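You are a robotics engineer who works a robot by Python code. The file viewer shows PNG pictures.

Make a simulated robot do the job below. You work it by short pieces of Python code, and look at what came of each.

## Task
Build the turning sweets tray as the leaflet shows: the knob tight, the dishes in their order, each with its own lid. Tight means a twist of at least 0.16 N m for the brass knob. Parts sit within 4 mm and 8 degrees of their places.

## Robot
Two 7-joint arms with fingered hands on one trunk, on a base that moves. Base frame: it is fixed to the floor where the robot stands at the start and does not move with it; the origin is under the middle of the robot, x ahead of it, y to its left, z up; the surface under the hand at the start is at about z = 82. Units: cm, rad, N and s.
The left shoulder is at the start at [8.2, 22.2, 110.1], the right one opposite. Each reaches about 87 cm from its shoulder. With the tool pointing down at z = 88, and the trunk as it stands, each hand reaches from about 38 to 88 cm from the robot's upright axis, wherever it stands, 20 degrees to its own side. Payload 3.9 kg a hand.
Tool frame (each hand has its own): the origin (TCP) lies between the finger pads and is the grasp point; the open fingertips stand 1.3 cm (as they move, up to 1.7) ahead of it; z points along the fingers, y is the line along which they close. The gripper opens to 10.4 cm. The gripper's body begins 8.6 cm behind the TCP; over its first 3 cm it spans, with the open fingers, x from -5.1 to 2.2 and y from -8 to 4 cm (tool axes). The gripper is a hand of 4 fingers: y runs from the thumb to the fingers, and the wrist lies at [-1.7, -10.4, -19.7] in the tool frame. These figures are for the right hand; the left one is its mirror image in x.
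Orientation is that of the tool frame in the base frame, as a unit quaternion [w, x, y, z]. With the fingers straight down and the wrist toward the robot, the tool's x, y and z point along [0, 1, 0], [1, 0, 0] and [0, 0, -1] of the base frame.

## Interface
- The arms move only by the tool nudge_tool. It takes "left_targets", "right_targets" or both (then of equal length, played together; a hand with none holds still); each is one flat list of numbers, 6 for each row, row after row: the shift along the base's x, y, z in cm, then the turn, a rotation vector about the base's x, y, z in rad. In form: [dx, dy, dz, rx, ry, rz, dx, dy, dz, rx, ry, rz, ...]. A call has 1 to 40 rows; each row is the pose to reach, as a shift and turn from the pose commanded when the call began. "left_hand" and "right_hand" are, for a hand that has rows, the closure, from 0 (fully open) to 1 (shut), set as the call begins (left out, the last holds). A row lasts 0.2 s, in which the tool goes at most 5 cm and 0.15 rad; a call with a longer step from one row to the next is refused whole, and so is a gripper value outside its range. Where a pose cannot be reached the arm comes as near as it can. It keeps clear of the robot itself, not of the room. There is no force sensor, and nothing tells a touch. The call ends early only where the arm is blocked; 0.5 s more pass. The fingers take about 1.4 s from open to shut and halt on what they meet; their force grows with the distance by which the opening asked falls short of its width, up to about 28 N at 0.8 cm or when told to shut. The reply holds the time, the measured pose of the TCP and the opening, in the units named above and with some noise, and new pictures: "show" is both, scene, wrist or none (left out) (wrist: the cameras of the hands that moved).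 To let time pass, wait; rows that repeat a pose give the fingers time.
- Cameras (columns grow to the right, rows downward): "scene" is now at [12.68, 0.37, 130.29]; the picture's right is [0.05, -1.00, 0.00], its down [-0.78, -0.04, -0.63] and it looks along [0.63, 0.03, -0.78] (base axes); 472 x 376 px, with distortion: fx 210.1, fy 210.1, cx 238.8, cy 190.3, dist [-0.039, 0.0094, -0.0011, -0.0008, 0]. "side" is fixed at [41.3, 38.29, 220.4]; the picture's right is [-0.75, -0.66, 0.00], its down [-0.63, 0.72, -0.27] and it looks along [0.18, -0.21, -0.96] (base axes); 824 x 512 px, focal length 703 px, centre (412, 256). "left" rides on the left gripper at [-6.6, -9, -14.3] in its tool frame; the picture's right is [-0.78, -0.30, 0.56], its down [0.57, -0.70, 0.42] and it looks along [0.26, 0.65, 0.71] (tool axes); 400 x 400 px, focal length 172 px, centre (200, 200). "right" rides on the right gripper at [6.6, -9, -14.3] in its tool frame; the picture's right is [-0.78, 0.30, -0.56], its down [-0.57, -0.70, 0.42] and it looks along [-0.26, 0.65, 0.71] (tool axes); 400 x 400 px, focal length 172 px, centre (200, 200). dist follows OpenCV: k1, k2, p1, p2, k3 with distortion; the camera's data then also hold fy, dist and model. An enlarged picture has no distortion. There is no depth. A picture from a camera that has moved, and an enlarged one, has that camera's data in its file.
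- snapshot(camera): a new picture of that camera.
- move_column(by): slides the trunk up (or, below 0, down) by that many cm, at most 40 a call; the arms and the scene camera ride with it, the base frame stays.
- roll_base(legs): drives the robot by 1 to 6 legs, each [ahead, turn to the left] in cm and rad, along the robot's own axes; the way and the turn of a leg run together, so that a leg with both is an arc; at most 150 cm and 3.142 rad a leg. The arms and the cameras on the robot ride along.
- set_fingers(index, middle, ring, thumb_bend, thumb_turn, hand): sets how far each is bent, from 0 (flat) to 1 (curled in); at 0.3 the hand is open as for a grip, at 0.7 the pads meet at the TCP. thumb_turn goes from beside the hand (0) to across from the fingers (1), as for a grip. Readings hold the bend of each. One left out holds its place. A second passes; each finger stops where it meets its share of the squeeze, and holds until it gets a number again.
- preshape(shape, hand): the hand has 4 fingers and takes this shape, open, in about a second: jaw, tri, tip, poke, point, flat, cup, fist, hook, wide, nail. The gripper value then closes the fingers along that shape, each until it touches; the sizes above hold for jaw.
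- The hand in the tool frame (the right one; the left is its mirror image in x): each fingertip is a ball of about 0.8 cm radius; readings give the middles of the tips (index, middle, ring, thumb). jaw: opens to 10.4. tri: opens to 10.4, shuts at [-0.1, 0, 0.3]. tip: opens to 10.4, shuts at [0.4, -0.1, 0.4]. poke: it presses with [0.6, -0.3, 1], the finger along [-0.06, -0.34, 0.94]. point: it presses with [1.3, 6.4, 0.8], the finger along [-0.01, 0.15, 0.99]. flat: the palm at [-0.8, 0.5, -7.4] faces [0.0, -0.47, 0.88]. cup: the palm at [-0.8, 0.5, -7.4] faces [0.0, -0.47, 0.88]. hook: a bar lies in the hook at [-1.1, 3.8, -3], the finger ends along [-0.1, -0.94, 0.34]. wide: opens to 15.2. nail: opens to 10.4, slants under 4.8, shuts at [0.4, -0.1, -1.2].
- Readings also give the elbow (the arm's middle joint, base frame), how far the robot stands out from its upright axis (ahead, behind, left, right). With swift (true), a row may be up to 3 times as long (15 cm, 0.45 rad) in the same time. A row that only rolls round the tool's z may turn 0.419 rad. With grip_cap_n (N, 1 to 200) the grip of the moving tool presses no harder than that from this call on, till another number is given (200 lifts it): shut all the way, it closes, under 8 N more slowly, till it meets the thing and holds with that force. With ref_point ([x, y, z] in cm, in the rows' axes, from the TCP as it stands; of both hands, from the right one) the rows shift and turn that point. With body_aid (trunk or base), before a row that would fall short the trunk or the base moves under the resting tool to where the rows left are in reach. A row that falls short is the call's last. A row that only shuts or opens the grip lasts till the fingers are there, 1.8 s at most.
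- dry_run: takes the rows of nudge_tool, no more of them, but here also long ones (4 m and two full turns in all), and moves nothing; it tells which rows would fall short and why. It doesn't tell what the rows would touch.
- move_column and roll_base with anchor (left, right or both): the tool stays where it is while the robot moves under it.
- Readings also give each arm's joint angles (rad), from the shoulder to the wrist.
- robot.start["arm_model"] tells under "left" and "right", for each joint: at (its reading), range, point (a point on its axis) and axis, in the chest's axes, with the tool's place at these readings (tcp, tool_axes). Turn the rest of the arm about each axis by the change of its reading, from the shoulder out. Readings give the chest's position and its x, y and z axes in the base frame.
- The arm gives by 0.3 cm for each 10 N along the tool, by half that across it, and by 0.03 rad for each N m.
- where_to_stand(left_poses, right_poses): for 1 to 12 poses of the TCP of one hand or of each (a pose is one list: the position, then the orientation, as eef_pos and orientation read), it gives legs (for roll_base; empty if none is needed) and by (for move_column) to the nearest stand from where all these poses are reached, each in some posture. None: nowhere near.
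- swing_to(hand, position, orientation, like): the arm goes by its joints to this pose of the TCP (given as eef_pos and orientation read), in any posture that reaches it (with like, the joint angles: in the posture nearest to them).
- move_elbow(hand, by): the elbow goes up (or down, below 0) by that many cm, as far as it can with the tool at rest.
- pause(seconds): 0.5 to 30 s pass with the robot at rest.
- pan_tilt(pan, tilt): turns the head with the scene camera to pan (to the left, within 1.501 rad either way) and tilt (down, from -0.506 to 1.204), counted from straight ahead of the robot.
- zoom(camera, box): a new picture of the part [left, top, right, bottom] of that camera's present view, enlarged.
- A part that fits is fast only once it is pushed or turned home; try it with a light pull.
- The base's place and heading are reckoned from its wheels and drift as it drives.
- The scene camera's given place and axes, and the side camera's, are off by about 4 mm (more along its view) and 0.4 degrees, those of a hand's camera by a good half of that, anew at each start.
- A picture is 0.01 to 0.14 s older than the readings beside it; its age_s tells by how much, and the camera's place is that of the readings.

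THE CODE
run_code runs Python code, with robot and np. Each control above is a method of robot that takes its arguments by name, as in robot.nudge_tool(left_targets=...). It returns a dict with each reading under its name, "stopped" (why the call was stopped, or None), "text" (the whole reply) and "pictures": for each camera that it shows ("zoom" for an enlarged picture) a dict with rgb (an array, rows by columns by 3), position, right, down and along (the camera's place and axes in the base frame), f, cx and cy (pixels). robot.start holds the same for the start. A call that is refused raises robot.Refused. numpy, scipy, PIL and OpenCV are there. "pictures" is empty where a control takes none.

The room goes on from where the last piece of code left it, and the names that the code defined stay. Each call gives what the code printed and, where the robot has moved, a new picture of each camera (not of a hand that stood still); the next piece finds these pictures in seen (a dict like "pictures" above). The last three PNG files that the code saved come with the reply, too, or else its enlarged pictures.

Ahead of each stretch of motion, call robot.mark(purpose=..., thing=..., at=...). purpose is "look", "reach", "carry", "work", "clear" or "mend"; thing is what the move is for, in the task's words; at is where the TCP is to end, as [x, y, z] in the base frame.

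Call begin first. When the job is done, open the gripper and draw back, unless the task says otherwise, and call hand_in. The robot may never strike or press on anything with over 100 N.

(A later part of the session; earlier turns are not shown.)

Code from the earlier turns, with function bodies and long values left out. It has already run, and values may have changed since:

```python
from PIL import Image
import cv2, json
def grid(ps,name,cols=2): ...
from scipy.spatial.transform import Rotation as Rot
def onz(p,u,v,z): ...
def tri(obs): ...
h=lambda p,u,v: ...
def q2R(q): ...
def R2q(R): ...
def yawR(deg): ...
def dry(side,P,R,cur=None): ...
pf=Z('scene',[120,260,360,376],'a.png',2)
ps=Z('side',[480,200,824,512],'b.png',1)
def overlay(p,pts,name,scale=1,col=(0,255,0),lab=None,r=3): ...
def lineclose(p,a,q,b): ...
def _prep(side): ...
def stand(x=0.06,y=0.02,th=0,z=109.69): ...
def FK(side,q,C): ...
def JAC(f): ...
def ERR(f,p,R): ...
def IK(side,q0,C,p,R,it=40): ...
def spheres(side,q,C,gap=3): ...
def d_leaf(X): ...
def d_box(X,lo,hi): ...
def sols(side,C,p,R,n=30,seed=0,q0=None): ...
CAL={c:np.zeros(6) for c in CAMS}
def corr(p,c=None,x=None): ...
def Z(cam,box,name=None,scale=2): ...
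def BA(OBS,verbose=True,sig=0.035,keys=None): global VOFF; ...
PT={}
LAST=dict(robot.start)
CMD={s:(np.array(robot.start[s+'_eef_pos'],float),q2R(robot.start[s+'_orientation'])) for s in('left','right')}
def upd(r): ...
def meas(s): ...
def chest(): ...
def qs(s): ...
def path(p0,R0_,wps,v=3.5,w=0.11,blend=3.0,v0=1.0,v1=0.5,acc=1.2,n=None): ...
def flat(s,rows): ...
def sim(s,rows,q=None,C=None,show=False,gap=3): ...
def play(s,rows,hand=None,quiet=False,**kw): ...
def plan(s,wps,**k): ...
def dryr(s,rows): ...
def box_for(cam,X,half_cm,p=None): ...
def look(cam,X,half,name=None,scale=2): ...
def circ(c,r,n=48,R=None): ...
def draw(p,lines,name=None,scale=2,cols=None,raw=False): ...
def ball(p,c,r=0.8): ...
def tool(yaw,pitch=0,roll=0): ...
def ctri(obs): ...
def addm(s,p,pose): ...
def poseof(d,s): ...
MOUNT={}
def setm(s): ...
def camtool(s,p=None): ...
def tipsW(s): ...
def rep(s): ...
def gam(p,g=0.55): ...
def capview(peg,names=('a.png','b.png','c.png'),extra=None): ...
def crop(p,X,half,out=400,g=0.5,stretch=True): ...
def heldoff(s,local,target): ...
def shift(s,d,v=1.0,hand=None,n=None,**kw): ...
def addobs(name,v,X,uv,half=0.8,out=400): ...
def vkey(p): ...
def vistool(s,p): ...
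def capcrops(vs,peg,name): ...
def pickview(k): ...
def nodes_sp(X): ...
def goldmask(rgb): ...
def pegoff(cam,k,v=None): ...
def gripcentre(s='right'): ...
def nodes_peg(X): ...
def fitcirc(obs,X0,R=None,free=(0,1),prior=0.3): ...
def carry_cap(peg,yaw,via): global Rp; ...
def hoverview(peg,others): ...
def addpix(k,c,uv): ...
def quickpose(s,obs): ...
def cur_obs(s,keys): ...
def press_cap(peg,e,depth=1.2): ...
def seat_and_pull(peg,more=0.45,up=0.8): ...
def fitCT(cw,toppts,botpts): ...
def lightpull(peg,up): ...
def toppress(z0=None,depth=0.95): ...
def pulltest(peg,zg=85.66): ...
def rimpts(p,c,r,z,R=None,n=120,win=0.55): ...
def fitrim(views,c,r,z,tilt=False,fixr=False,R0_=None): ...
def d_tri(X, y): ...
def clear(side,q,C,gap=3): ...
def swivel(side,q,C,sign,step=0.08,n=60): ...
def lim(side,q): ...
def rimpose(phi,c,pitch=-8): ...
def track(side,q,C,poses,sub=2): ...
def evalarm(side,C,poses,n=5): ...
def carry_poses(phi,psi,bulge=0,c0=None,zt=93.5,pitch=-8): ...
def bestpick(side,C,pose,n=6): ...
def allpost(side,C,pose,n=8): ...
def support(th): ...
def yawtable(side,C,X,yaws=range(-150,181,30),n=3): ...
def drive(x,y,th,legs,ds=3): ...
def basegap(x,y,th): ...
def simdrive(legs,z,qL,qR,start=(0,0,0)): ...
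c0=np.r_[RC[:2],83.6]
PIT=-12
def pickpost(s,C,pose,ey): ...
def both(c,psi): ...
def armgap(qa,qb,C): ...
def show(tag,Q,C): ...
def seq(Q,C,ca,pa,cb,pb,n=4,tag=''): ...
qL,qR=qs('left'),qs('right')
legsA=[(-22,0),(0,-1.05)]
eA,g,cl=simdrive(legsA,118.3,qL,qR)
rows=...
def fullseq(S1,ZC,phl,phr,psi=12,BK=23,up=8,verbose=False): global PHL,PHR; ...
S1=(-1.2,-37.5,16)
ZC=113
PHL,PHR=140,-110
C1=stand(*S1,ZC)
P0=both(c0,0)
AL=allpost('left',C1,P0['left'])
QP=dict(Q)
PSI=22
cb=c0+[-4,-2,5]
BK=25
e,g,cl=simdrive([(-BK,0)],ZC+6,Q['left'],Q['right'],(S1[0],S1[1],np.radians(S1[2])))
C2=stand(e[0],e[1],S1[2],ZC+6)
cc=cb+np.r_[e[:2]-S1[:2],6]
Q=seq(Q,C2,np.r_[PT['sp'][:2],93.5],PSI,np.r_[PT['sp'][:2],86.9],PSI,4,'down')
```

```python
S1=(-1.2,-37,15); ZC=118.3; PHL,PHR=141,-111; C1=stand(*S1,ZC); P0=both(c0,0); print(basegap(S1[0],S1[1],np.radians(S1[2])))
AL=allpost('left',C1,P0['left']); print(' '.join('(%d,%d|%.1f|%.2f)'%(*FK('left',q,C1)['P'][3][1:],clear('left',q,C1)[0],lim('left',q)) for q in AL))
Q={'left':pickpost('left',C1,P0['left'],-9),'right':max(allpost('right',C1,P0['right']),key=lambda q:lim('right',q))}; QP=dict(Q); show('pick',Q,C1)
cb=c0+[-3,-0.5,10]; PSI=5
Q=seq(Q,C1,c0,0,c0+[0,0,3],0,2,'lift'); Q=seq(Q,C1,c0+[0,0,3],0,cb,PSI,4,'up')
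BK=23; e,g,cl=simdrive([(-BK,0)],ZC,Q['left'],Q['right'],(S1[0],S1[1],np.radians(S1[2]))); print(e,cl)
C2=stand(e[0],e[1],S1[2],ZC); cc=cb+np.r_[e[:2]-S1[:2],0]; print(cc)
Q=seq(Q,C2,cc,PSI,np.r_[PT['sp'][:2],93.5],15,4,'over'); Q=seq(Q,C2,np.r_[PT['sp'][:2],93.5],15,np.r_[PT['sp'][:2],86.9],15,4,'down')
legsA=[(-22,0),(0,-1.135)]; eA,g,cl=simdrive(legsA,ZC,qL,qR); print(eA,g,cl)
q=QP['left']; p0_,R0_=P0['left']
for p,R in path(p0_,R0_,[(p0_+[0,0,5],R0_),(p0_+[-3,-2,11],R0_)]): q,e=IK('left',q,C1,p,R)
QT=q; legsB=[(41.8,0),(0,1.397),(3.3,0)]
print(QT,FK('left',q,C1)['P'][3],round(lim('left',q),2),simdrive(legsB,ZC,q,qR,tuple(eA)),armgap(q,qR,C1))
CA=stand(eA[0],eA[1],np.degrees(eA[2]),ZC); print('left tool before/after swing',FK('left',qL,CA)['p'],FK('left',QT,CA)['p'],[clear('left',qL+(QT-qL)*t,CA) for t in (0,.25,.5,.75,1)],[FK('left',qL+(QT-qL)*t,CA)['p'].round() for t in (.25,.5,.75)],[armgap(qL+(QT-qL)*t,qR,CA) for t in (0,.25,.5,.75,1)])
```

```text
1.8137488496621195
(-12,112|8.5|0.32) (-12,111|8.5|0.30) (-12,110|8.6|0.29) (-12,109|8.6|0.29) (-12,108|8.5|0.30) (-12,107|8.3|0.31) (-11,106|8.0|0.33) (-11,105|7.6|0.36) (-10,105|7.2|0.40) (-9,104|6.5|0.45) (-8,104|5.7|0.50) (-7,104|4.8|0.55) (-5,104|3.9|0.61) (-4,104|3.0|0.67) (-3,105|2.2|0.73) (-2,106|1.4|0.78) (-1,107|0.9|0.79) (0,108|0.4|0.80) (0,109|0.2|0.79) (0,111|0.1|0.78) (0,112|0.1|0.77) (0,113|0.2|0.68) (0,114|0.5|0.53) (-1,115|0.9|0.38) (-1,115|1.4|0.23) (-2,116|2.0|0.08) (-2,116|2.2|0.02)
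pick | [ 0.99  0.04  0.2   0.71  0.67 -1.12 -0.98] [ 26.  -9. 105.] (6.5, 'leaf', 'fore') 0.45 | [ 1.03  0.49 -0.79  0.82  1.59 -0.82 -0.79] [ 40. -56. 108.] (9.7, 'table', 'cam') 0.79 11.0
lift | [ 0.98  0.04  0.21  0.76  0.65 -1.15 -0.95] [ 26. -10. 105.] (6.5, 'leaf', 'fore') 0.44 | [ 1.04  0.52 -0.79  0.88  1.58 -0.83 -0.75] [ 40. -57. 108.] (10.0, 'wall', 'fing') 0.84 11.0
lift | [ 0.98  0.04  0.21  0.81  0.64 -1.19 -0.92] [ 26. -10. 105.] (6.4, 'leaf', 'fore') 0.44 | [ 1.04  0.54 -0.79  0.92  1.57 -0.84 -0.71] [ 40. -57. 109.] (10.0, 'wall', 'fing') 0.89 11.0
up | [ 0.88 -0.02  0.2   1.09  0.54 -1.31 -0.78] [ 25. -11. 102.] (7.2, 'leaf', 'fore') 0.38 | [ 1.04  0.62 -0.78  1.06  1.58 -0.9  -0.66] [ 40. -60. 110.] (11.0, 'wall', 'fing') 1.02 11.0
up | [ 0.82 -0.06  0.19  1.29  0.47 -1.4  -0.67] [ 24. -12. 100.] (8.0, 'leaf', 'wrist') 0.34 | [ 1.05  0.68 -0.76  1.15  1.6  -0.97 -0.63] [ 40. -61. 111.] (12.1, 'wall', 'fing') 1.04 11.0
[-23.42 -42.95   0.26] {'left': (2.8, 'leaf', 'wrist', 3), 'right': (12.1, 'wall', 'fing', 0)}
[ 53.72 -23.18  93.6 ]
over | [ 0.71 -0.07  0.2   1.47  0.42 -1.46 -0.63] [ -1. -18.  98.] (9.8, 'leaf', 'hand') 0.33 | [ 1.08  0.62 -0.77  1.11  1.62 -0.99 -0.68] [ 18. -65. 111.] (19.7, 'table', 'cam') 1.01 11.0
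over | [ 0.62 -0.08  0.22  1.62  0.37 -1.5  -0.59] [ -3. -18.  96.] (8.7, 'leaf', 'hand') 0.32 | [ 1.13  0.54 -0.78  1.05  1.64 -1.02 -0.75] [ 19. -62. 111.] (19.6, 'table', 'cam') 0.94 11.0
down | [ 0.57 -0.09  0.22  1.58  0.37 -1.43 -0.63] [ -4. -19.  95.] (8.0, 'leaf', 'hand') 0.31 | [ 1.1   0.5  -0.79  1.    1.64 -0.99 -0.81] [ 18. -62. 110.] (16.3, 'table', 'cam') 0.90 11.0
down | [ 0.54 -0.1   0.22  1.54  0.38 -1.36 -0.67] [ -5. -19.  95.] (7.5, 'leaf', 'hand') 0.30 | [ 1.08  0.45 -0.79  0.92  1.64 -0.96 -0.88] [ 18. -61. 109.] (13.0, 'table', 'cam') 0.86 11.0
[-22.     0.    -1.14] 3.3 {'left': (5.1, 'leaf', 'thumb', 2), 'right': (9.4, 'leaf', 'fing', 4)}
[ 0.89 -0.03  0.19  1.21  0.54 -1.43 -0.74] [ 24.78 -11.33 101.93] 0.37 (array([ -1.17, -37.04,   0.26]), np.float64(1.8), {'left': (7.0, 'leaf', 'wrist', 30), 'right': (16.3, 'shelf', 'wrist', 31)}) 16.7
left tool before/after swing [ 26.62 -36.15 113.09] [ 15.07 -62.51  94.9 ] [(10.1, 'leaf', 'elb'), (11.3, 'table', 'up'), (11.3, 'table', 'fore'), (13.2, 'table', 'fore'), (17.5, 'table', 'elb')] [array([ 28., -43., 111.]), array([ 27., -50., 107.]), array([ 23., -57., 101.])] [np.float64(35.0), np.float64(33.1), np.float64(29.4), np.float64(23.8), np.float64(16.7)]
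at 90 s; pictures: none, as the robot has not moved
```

```python
EP=[0]; DR={0:np.zeros(4)}      # wheel drift per stand: dx,dy,dz,dtheta (true = Rz*reported + t)
def drm(ep=None):
    d=DR[EP[0] if ep is None else ep]; return Rot.from_euler('z',d[3]),d[:3]
def corr(p,c=None,x=None):
    c=c or p['cam']; x=CAL[c] if x is None else x
    M=np.array([p['right'],p['down'],p['along']]).T; U,_,Vt=np.linalg.svd(M); M=U@Vt
    M2=M@Rot.from_rotvec(x[:3]).as_matrix(); pos=np.array(p['position'])+M@x[3:]
    if c!='side': Rd,t=drm(p.get('ep',0)); M2=Rd.as_matrix()@M2; pos=Rd.apply(pos)+t
    q=dict(p); q.update(position=pos,right=M2[:,0],down=M2[:,1],along=M2[:,2]); return q
def snap(cam):
    p=robot.snapshot(camera=cam)['pictures'][cam]; p['cam']=cam; p['ep']=EP[0]; return p
def Z(cam,box,name=None,scale=2):
    p=robot.zoom(camera=cam,box=[float(b) for b in box])['pictures']['zoom']; p['cam']=cam; p['ep']=EP[0]
    if name:
        im=Image.fromarray(p['rgb']); im=im.resize((im.width*scale,im.height*scale),Image.LANCZOS); im.save(name)
    return p
def look(cam,X,half,name=None,scale=2): return Z(cam,box_for(cam,X,half,snap(cam)),name,scale)
def camtool(s,p=None):
    p=p or snap(s); Rd,t=drm(p.get('ep',0))
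    R=Rot.from_matrix(np.array([p['right'],p['down'],p['along']]).T)*MOUNT[s][1].inv()
    return Rd.apply(p['position']-R.apply(MOUNT[s][0]))+t,Rd*R
def meas(s): Rd,t=drm(); return Rd.apply(np.array(LAST[s+'_eef_pos'],float))+t,Rd*q2R(LAST[s+'_orientation'])
def chest(): Rd,t=drm(); return (Rd.apply(np.array(LAST['chest position'],float))+t,Rd.as_matrix()@np.array(LAST['chest axes'],float).T)
def flat(s,rows):
    p0,R0_=CMD[s]; Ri=drm()[0].inv(); return [float(x) for p,R in rows for x in np.r_[Ri.apply(p-p0),Ri.apply((R*R0_.inv()).as_rotvec())]]
def resync(*sides):
    for s in sides or('left','right'):
        p,R=camtool(s); pm,Rm=meas(s); CMD[s]=((p+pm)/2,Rot.concatenate([R,Rm]).mean())
def setdrift(d):
    Ro,to=drm(); DR[EP[0]]=np.array(d,float); Rn,tn=drm()
    for s in CMD: p,R=CMD[s]; CMD[s]=(Rn.apply(Ro.inv().apply(p-to))+tn,Rn*Ro.inv()*R)
def roll(legs,**k):
    r=upd(robot.roll_base(legs=[[float(a),float(b)] for a,b in legs],**k)); DR[EP[0]+1]=DR[EP[0]].copy(); EP[0]+=1; resync()
    print('base',LAST['robot x, y, heading'],'chest',LAST['chest position'],'stop',r['stopped'],'t',LAST['time']); return r
def column(by,**k):
    r=upd(robot.move_column(by=float(by),**k)); resync(); print('chest',LAST['chest position'],'stop',r['stopped']); return r
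def samplemount(s):
    addm(s,snap(s),poseof(LAST,s))
robot.mark(purpose='reach',thing='red platter',at=[75,-28,95])
column(8); samplemount('left'); rep('left'); rep('right')
assert tipsW('left')[:,2].min()>111.5
roll([(-22,0),(0,-1.135)]); samplemount('left'); rep('left')
```

```text
chest [-0.01, -0.04, 118.23] stop None
left t 92.0 stop None pos [ 53.35  28.83 112.84] err [ 0.02 -0.   -0.1 ] (read [-0.02  0.    0.1 ] ) rot [-2.  0. -1.] w 10.36 
   q [ 0.61  0.78  0.04  2.19  0.81 -2.    0.57] elb [25.05, 40.79, 104.15] chest [-0.01, -0.04, 118.23] clr (7.6, 'leaf', 'thumb')
   tips [[-1.21, 5.84, 0.35], [1.04, 5.99, 0.44], [3.54, 5.98, -0.07], [0.07, -5.92, 0.1]] bend [0.3, 0.3, 0.3, 0.3, 0.98]
right t 92.0 stop None pos [ 53.93 -10.96  95.41] err [-0.04  0.06  0.01] (read [ 0.04 -0.06 -0.01] ) rot [ 1. -1.  0.] w 0.48 
   q [ 0.82  1.04 -0.7   1.9   1.73 -1.19 -0.64] elb [26.65, -43.4, 111.05] chest [-0.01, -0.04, 118.23] clr (14.8, 'leaf', 'fing')
   tips [[0.74, 1.0, 0.43], [-1.01, 0.82, 0.43], [-2.99, -0.69, -5.41], [-0.03, -1.04, 0.19]] bend [0.69, 0.69, 0.95, 0.68, 1.0]
base [-22.38, -0.34, -1.158] chest [-21.97, 0.09, 118.17] stop None t 96.7
left t 96.7 stop None pos [ 25.75 -37.   112.8 ] err [-0.05  0.04 -0.16] (read [ 0.05 -0.04  0.16] ) rot [-0.  1.  2.] w 10.36 
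   q [ 0.61  0.78  0.04  2.19  0.81 -2.    0.57] elb [25.36, -6.76, 104.18] chest [-21.97, 0.09, 118.17] clr (10.6, 'leaf', 'elb')
   tips [[-1.21, 5.84, 0.35], [1.04, 5.99, 0.44], [3.54, 5.98, -0.07], [0.07, -5.92, 0.1]] bend [0.3, 0.3, 0.3, 0.3, 0.98]
at 97 s; pictures: scene, right, left, side
```

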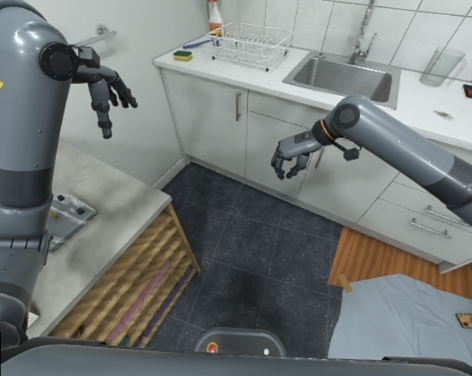

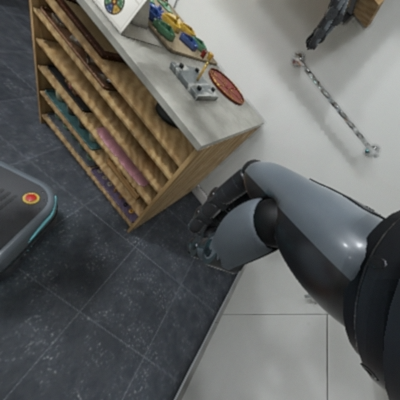

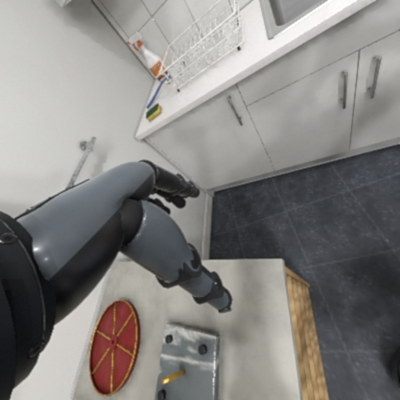

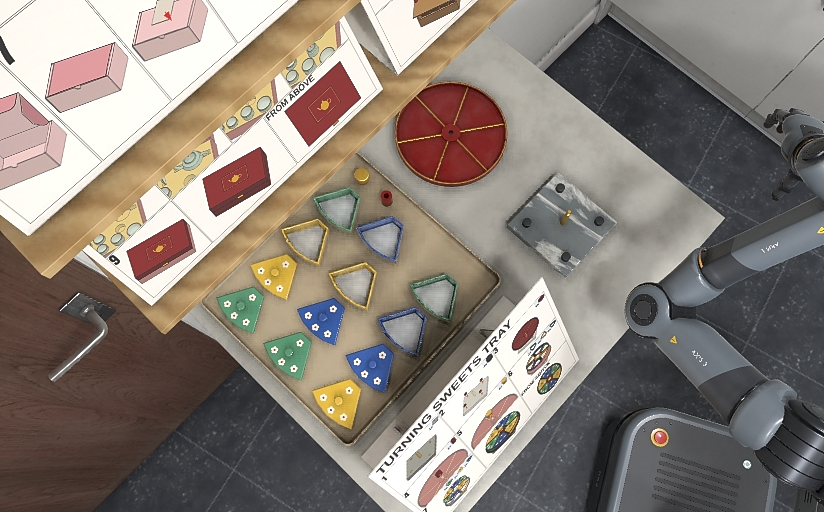

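```python
TR=[look('side',X,12) for X in([80,14,84],[62,15,84],[80,35,84],[62,35,84])]
Z('side',[375,425,505,512],'a.png',1)
pz=Z('scene',[236,188,472,376],'b.png',2); q=corr(pz)
for n,uv in dict(cloth1=(214,182),cloth2=(180,340),cloth3=(330,174),cloth4=(470,226),item=(455,262),wood=(215,78)).items(): print(n,onz(q,*uv,0))
pz2=Z('scene',[140,20,472,240]); q2=corr(pz2); draw(pz2,[np.array([[90,-122,90],[-60,-128,90]])],'c.png',2)
print(LAST['stands out'])
```

```text
cloth1 [-61.72 -74.98   0.  ]
cloth2 [-59.77 -29.62   0.  ]
cloth3 [-95.83 -94.79   0.  ]
cloth4 [-134.41  -96.88    0.  ]
item [-128.55  -83.48    0.  ]
wood [ -56.18 -114.75    0.  ]
[61.0, 23.5, 48.6, 51.1]
at 97 s; pictures: a.png, b.png, c.png
```

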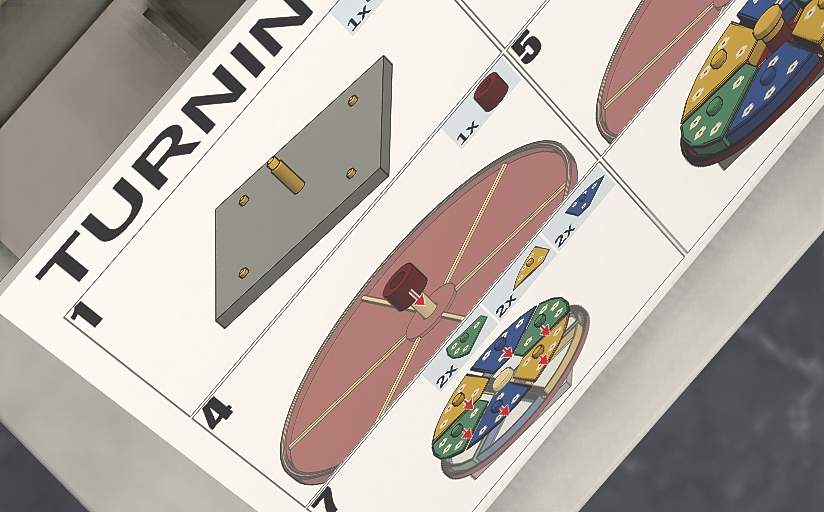

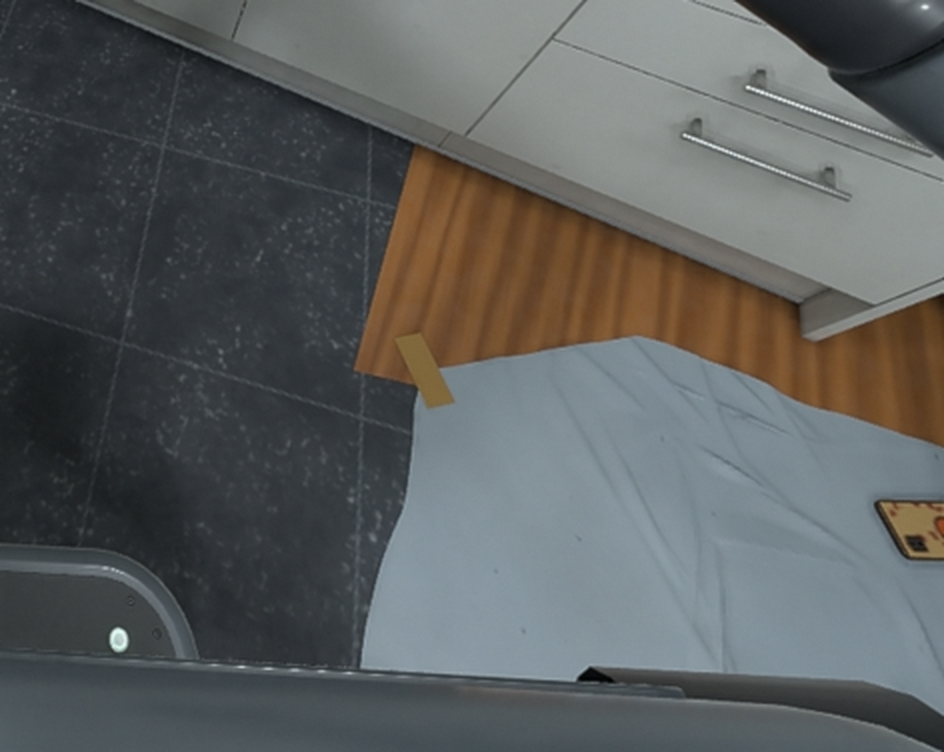

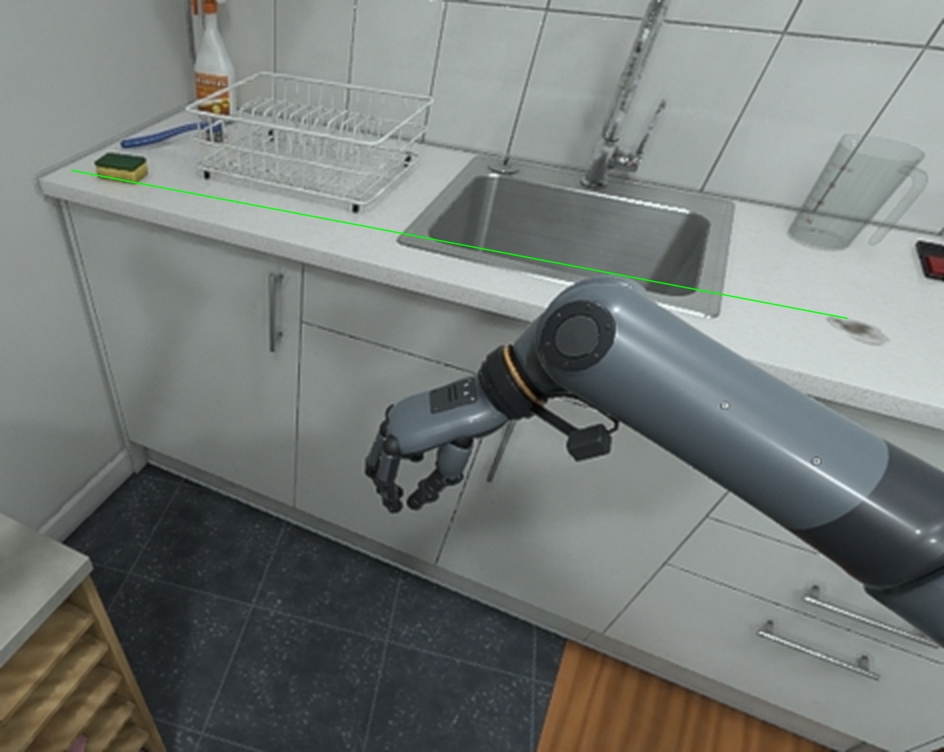

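```python
upd(robot.preshape(shape='tri',hand='left'))
f=FK('left',QT,chest()); 
r=upd(robot.swing_to(hand='left',position=[float(x) for x in f['p']],orientation=R2q(Rot.from_matrix(f['R'])),like=[float(x) for x in QT])); resync(); samplemount('left'); rep('left')
x,y=LAST['chest position'][:2]; th=LAST['robot x, y, heading'][2]
legsB=[(41.5,0),(0,np.radians(15)-th)]
e,g,cl=simdrive(legsB,118.2,qs('left'),qs('right'),(x,y,th)); print(e,g,cl)
assert g>1.5 and cl['left'][0]>4
roll(legsB); samplemount('left'); samplemount('right'); rep('left'); rep('right')
```

```text
left t 99.7 stop None pos [ 14.07 -63.04  94.47] err [-0.    0.03 -0.08] (read [ 0.   -0.03  0.08] ) rot [ 1. -0.  1.] w 10.36 
   q [ 0.87 -0.01  0.16  1.22  0.57 -1.42 -0.72] elb [8.06, -21.04, 101.63] chest [-21.99, 0.06, 118.21] clr (17.2, 'table', 'fore')
   tips [[-1.21, 5.84, 0.35], [1.04, 5.99, 0.44], [2.98, -0.71, -5.42], [0.07, -5.92, 0.1]] bend [0.3, 0.3, 0.95, 0.3, 0.98]
[ -5.27 -37.92   0.26] 4.0 {'left': (6.1, 'leaf', 'wrist', 30), 'right': (18.9, 'shelf', 'wrist', 30)}
base [-4.7, -38.98, -0.874] chest [-4.68, -38.85, 118.14] stop stopped in leg 2: the robot was blocked (the scanner: something stands in the base's way); the commanded pose is now the measured one t 106.9
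left t 106.9 stop stopped in leg 2: the robot was blocked (the scanner: something stands in the base's way); the commanded pose is now the measured one pos [ 47.51 -89.46  94.47] err [ 0.01  0.05 -0.13] (read [-0.01 -0.05  0.13] ) rot [ 0. -0. -0.] w 10.36 
   q [ 0.87 -0.01  0.16  1.22  0.56 -1.42 -0.71] elb [29.78, -50.92, 101.69] chest [-4.68, -38.85, 118.14] clr (12.3, 'table', 'up')
   tips [[-1.21, 5.84, 0.35], [1.04, 5.99, 0.44], [2.98, -0.71, -5.42], [0.07, -5.92, 0.1]] bend [0.3, 0.3, 0.95, 0.3, 0.98]
right t 106.9 stop stopped in leg 2: the robot was blocked (the scanner: something stands in the base's way); the commanded pose is now the measured one pos [ 21.65 -87.33  95.68] err [-0.04  0.05  0.08] (read [ 0.04 -0.05 -0.08] ) rot [-1.  1. -2.] w 0.48 
   q [ 0.82  1.04 -0.7   1.9   1.73 -1.19 -0.64] elb [-20.81, -87.14, 111.33] chest [-4.68, -38.85, 118.14] clr (50.3, 'table', 'up')
   tips [[0.74, 1.0, 0.43], [-1.01, 0.82, 0.43], [-2.99, -0.69, -5.41], [-0.03, -1.04, 0.19]] bend [0.69, 0.69, 0.95, 0.68, 1.0]
at 107 s; pictures: scene, right, left, side
```

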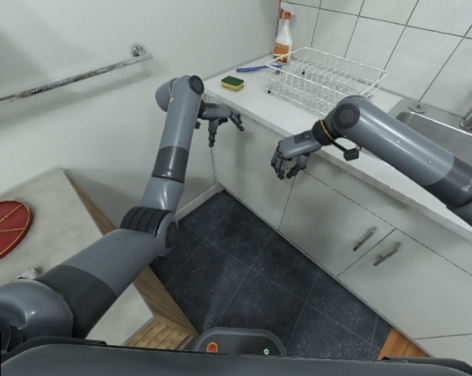

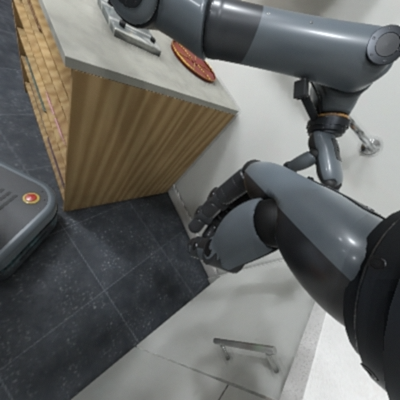

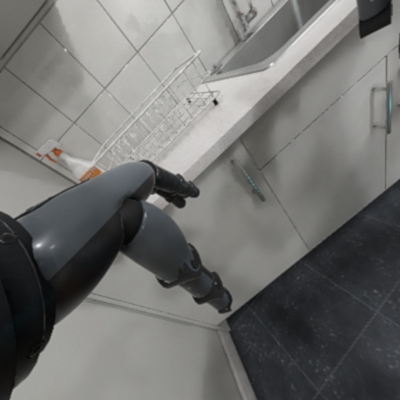

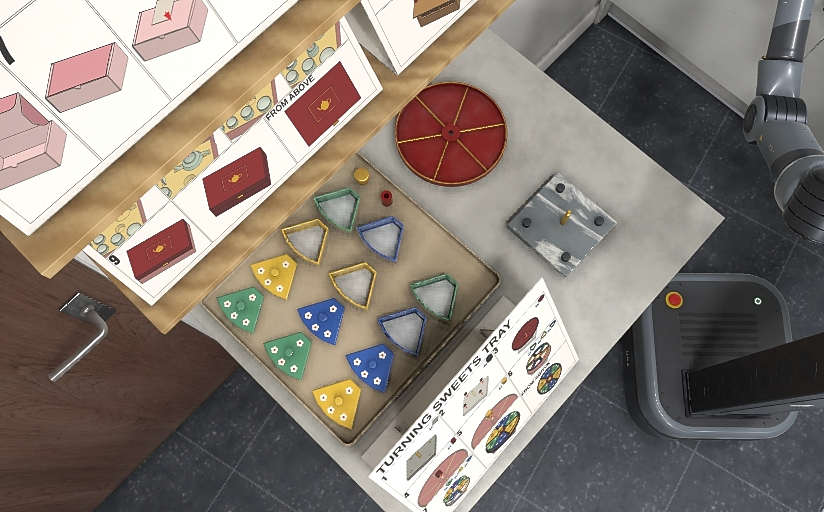

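```python
print(LAST['text'][-900:])
pb_=Z('side',[610,255,824,455],'a.png',1); pr_=Z('right',[0,130,160,290],'b.png',2); ps_=Z('scene',[130,280,300,376],'c.png',2)
```

```text
joint angles: [0.873, -0.007, 0.157, 1.223, 0.565, -1.421, -0.714]
left_elbow: [29.78, -50.92, 101.69]
right_eef_pos: [21.73, -87.43, 95.51]
right_orientation: [0.01, 0.461, 0.887, 0.021]
right_width: 0.48
right_shape: tri
right_bend: [0.69, 0.69, 0.95, 0.68, 1.0]
right_fingertips: [[0.74, 1.0, 0.43], [-1.01, 0.82, 0.43], [-2.99, -0.69, -5.41], [-0.03, -1.04, 0.19]]
right_joint angles: [0.824, 1.042, -0.705, 1.899, 1.731, -1.194, -0.635]
right_elbow: [-20.81, -87.14, 111.33]
trunk travel left (down, up): [-63.5, 30.5]
robot x, y, heading: [-4.7, -38.98, -0.874]
stands out: [78.3, 24.3, 29.2, 51.2]
chest position: [-4.68, -38.85, 118.14]
chest axes: [[0.6426, -0.7662, -0.0002], [0.7662, 0.6426, 0.0001], [0.0001, -0.0002, 1.0]]
head pan, tilt: [0.047, 0.894]
stopped in leg 2: the robot was blocked (the scanner: something stands in the base's way); the commanded pose is now the measured one
at 107 s; pictures: a.png, b.png, c.png
```

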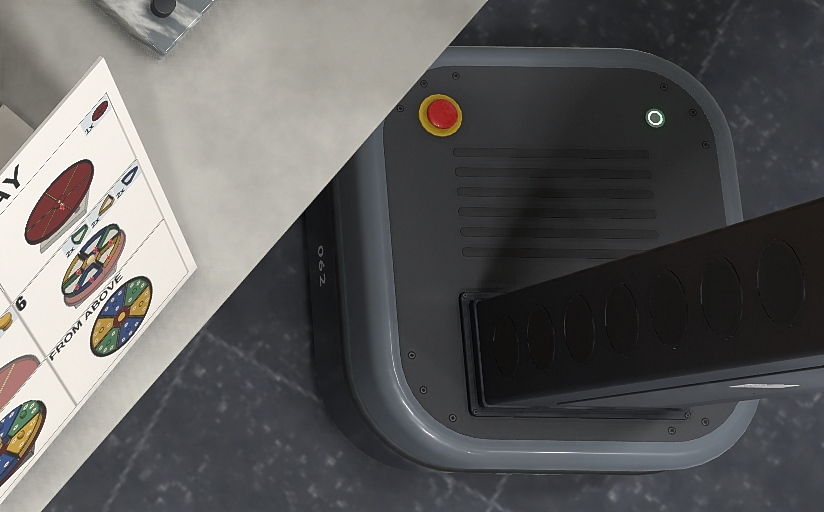

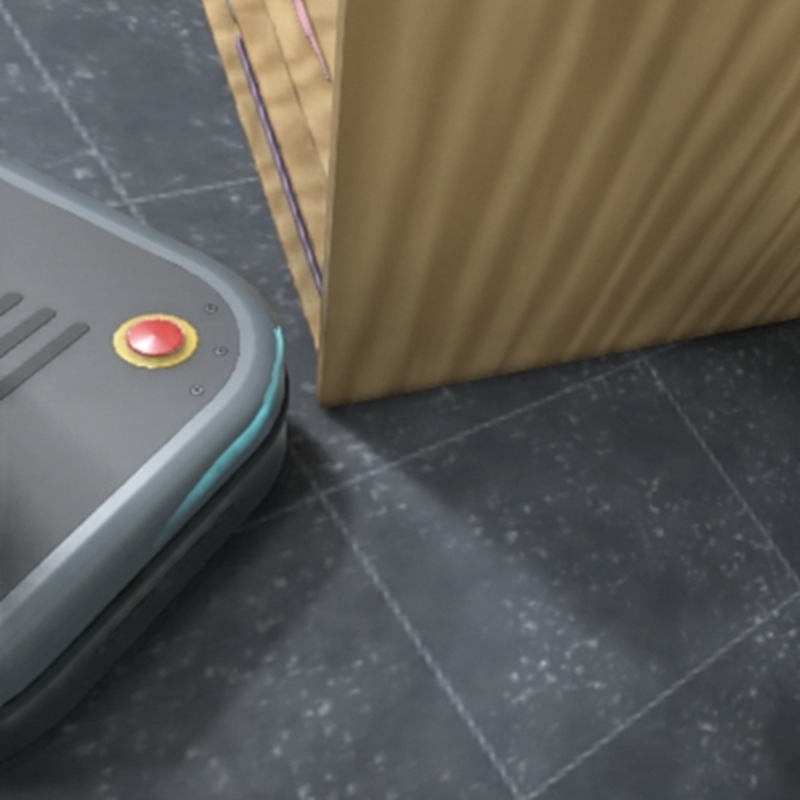

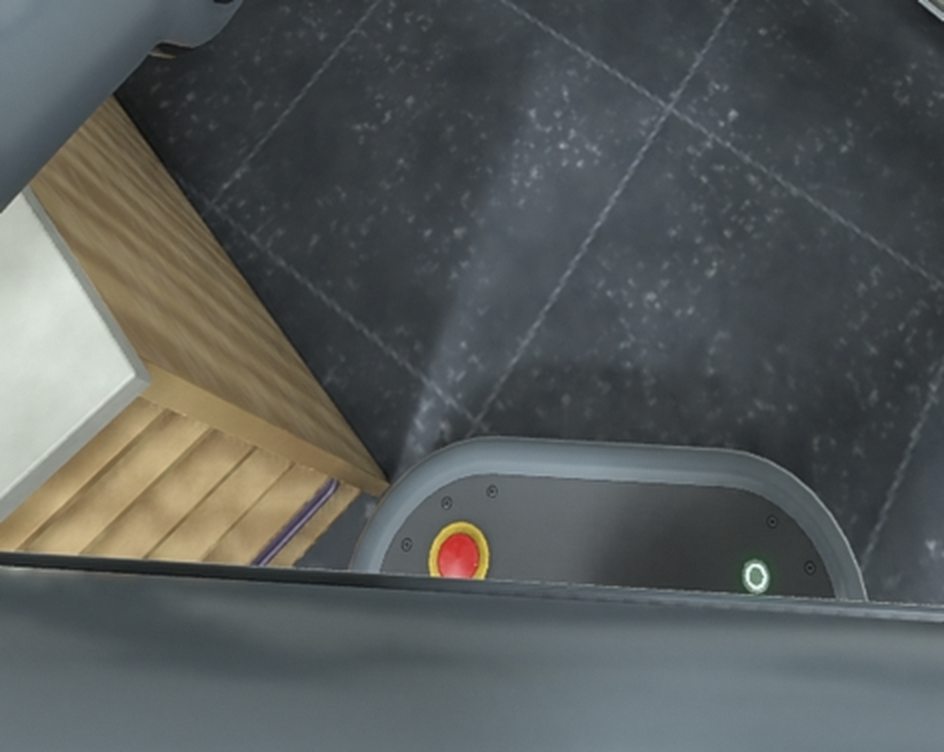

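```python
ps['cam']='side'; pf['cam']='scene'
E0=ctri([(pf,178,303),(ps,383,403)])[0]; Lm0=ctri([(pf,291,313),(ps,470,294)])[0]; print(E0,Lm0)
def basepose(p,euv,luv):
    e=onz(corr(p),*euv,E0[2]); l=onz(corr(p),*luv,Lm0[2]); th=np.arctan2(*(e-l)[1::-1])-np.arctan2(*(E0-Lm0)[1::-1])
    R=Rot.from_euler('z',th); t=(e+l)/2-R.apply((E0+Lm0)/2-[0.05,0,0]); print('len',np.linalg.norm(e-l),np.linalg.norm(E0-Lm0)); return t[0],t[1],th
bp=basepose(pb_,(442,113),(655,118)); print(bp,LAST['chest position'],LAST['robot x, y, heading'])
print('cab corner rep',onz(corr(pr_),320/2,405/2,0),onz(corr(ps_),388/2,485/2,0),'table corner',onz(corr(ps_),138/2,372/2,82.2))
def basegap(x,y,th):
    t=np.linspace(-1,1,25); cx=np.r_[23.5*t,23.5*t,23.5+0*t,-23.5+0*t]; cy=np.r_[22+0*t,-22+0*t,22*t,22*t]
    X=x+cx*np.cos(th)-cy*np.sin(th); Y=y+cx*np.sin(th)+cy*np.cos(th); Xs=X-0.042*Y
    return d_box(np.c_[Xs,Y+0.042*(X-26),0*X],[27.2,-38.6,-1],[95,49.5,1]).min()
print('rect gap now',basegap(*bp),'start',basegap(0,0,0))
```

```text
[14.82 11.74 27.  ] [ 14.43 -11.77  25.85]
len 23.871017893402854 23.53591134794396
(np.float64(-4.779857919225229), np.float64(-38.39589554037667), np.float64(-0.8487318212054666)) [-4.68, -38.85, 118.14] [-4.7, -38.98, -0.874]
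cab corner rep [ 25.67 -40.06   0.  ] [ 25.38 -40.05   0.  ] table corner [ 23.75 -40.34  82.2 ]
rect gap now 0.9076641844999721 start 2.776
at 107 s; pictures: none, as the robot has not moved
```

```python
def basegap(x,y,th,dy=0):
    t=np.linspace(-1,1,49); cx=np.r_[23.5*t,23.5*t,23.5+0*t,-23.5+0*t]; cy=np.r_[22+0*t,-22+0*t,22*t,22*t]
    X=x+cx*np.cos(th)-cy*np.sin(th); Y=y+cx*np.sin(th)+cy*np.cos(th); Xs=X-0.042*Y
    return d_box(np.c_[Xs,Y+0.042*(X-26),0*X],[27.2,-40.0,-1],[95,49.5,1]).min()
st0=(-4.7,-38.95,-0.874); print(basegap(*st0))
for legs in ([(-7,0.3),(0,0.25),(7.5,0.56)],[(-8,0.45),(8.5,0.66)],[(-3,0),(-4,0.55),(7.5,0.57)],[(-3,0),(-3,0.5),(0,0.3),(6.5,0.32)]):
    tr=drive(*st0,legs,ds=0.7); g=[basegap(*t) for t in tr]; print(legs,np.array(tr[-1]),np.round(g[1::2],1),simdrive(legs,118.2,qs('left'),qs('right'),st0)[2])
for S1,ZC in (((-2.5,-35.5,13.5),118.2),((-2.5,-35.5,13.5),113)):
    C1=stand(*S1,ZC)
    for phl in(141,147): AL=allpost('left',C1,rimpose(phl,c0,PIT)); print(phl,' '.join('(%d,%d|%.1f|%.2f|%.2f)'%(*FK('left',q,C1)['P'][3][1:],clear('left',q,C1)[0],lim('left',q),q[3]) for q in AL[::3]))
    for phr in(-111,-115): print(phr,max([q[3] for q in allpost('right',C1,rimpose(phr,c0,PIT))] or [0]))
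```

```text
0.6398150549357235
[(-7, 0.3), (0, 0.25), (7.5, 0.56)] [ -2.53 -34.66   0.24] [0.  0.  0.7 2.  3.4 4.9 7.  7.3 8.  7.5 5.2 2.5] {'left': (6.2, 'leaf', 'fore', 13), 'right': (17.2, 'shelf', 'wrist', 13)}
[(-8, 0.45), (8.5, 0.66)] [ -2.71 -34.94   0.24] [0.  0.  1.  2.7 4.6 6.8 6.9 7.3 8.  7.5 5.3 2.8] {'left': (6.5, 'leaf', 'fore', 13), 'right': (17.4, 'shelf', 'wrist', 13)}
[(-3, 0), (-4, 0.55), (7.5, 0.57)] [ -2.49 -34.71   0.25] [0.6 0.5 0.5 2.2 5.1 7.1 7.6 8.4 6.3 3.8] {'left': (5.8, 'leaf', 'fore', 14), 'right': (17.2, 'shelf', 'wrist', 14)}
[(-3, 0), (-3, 0.5), (0, 0.3), (6.5, 0.32)] [ -2.59 -34.36   0.25] [ 0.6  0.5  0.4  1.7  3.9  6.8 10.6  9.6  7.8  5.7  3.6] {'left': (5.4, 'leaf', 'fore', 14), 'right': (17.2, 'shelf', 'wrist', 14)}
141 (-10,112|7.6|0.34|0.38) (-11,110|7.9|0.32|0.48) (-10,107|7.4|0.35|0.58) (-8,105|6.0|0.45|0.66) (-5,104|3.5|0.61|0.73) (-1,106|1.2|0.74|0.78) (0,109|0.1|0.75|0.78) (0,113|0.2|0.67|0.73) (-1,115|1.4|0.22|0.63)
147 (-16,110|9.7|0.15|0.71) (-15,106|9.7|0.16|0.77) (-13,103|9.7|0.24|0.84) (-9,101|7.6|0.41|0.90) (-4,101|4.4|0.62|0.95) (0,104|1.6|0.83|1.00) (2,108|0.5|0.98|1.03) (2,113|0.7|0.96|1.02) (1,117|1.6|0.51|0.96) (0,118|3.0|0.05|0.86)
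-111 0.5654823847179388
-115 0.8353662277220671
141 (-14,108|9.4|0.25|0.61) (-13,104|9.4|0.24|0.69) (-11,101|8.5|0.31|0.77) (-8,99|6.3|0.45|0.84) (-4,99|2.9|0.65|0.90) (0,102|0.1|0.85|0.94) (2,106|-1.3|0.92|0.95) (2,110|-1.1|0.77|0.92) (0,113|-0.1|0.34|0.85)
147 (-18,106|9.7|0.09|0.84) (-16,102|9.7|0.12|0.90) (-14,98|7.3|0.23|0.96) (-9,96|5.1|0.42|1.02) (-3,97|3.6|0.65|1.07) (1,100|0.6|0.89|1.12) (4,105|-0.7|1.06|1.15) (4,111|-0.2|1.05|1.15) (2,115|0.7|0.63|1.10) (0,117|2.1|0.17|1.01)
-111 0.8129643435969353
-115 0.9905926014328066
at 107 s; pictures: none, as the robot has not moved
```

```python
legs=[(-6.5,0),(-2,0.55),(8.3,0.57)]
tr=drive(*st0,legs,ds=0.7); g=[basegap(*t) for t in tr]; print(np.array(tr[-1]),np.round(g,1),simdrive(legs,118.2,qs('left'),qs('right'),st0)[2])
assert min(g[8:])>1.2
roll(legs); samplemount('left'); samplemount('right'); rep('left'); rep('right')
```

```text
[ -2.32 -33.17   0.25] [0.6 0.6 0.5 0.5 0.7 0.6 1.1 1.6 2.  2.5 2.7 3.1 3.8 4.8 6.1 7.6 7.7 7.8 8.  8.3 8.6 8.2 7.1 5.9 4.6 3.3 1.9] {'left': (4.3, 'leaf', 'fore', 15), 'right': (17.1, 'shelf', 'wrist', 15)}
base [-2.34, -33.35, 0.248] chest [-2.38, -33.13, 118.4] stop None t 111.4
left t 111.4 stop None pos [66.18 -8.35 94.45] err [ 0.07 -0.04 -0.06] (read [-0.07  0.04  0.06] ) rot [-0. -1.  1.] w 10.36 
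   q [ 0.87 -0.01  0.15  1.23  0.57 -1.42 -0.71] elb [23.81, -7.31, 101.69] chest [-2.38, -33.13, 118.4] clr (4.3, 'leaf', 'fore')
   tips [[-1.21, 5.84, 0.35], [1.04, 5.99, 0.44], [2.98, -0.71, -5.42], [0.07, -5.92, 0.1]] bend [0.3, 0.3, 0.95, 0.3, 0.98]
right t 111.4 stop None pos [ 52.86 -30.52  95.63] err [-0.01  0.04  0.1 ] (read [ 0.01 -0.04 -0.1 ] ) rot [-0. -0. -1.] w 0.48 
   q [ 0.82  1.04 -0.7   1.9   1.73 -1.19 -0.63] elb [34.41, -68.76, 111.02] chest [-2.38, -33.13, 118.4] clr (17.0, 'shelf', 'wrist')
   tips [[0.74, 1.0, 0.43], [-1.01, 0.82, 0.43], [-2.99, -0.69, -5.41], [-0.03, -1.04, 0.19]] bend [0.69, 0.69, 0.95, 0.68, 1.0]
at 111 s; pictures: scene, right, left, side
```

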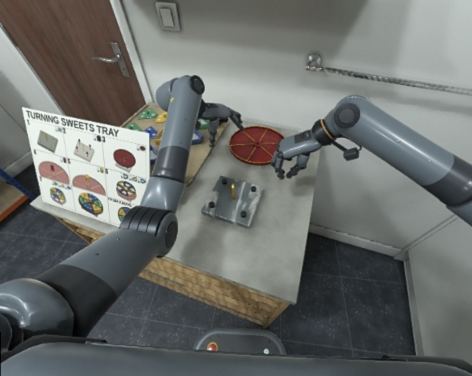

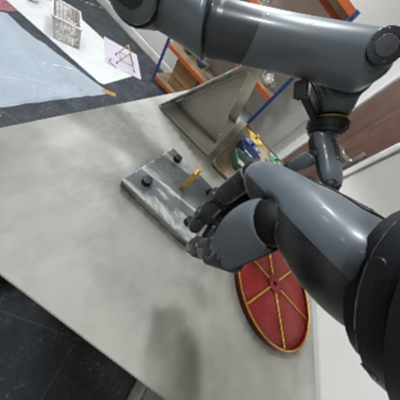

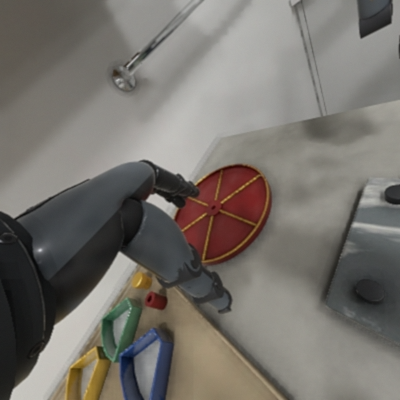

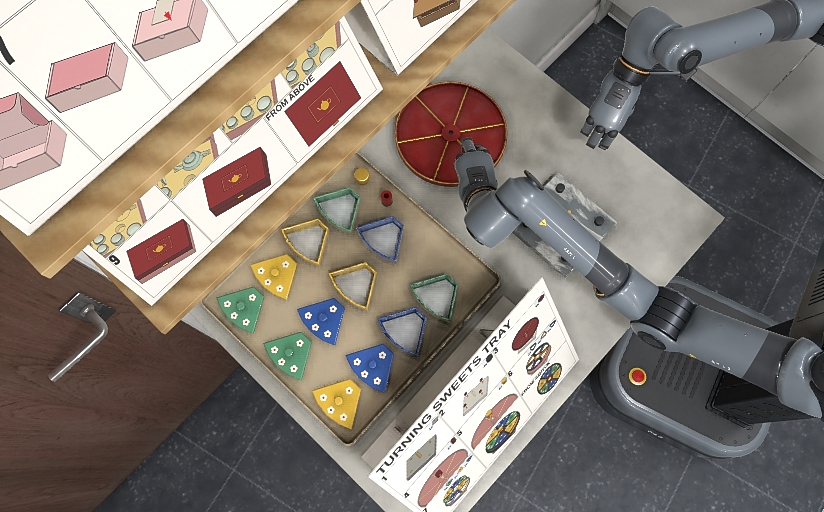

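```python
for k in('FL','FR','NL','NR'): PT['cap'+k]=np.r_[PT['p'+k][:2],85.47]
def marks(items,name='a.png',half=2.5,cols=4,out=350):
    cs=[]
    for cam,k in items:
        v=look(cam,PT[k],half+0.5); c=crop(v,PT[k],half,out,0.75,False); cs.append(c)
    ims=[]
    for c,(cam,k) in zip(cs,items):
        im=draw(c,[PT[k]],scale=1); cv2.putText(im,cam+' '+k,(4,14),cv2.FONT_HERSHEY_SIMPLEX,0.5,(0,255,255),1); ims.append(im)
    grid(ims,name,cols); return cs
IT=[('scene','hub'),('scene','sp'),('scene','capFR'),('scene','capNL'),('right','hub'),('right','sp'),('right','capNR'),('right','capNL'),('left','hub'),('left','slv'),('left','capFL'),('left','capFR')]
CS=marks(IT)
```

```text
at 111 s; pictures: a.png
```

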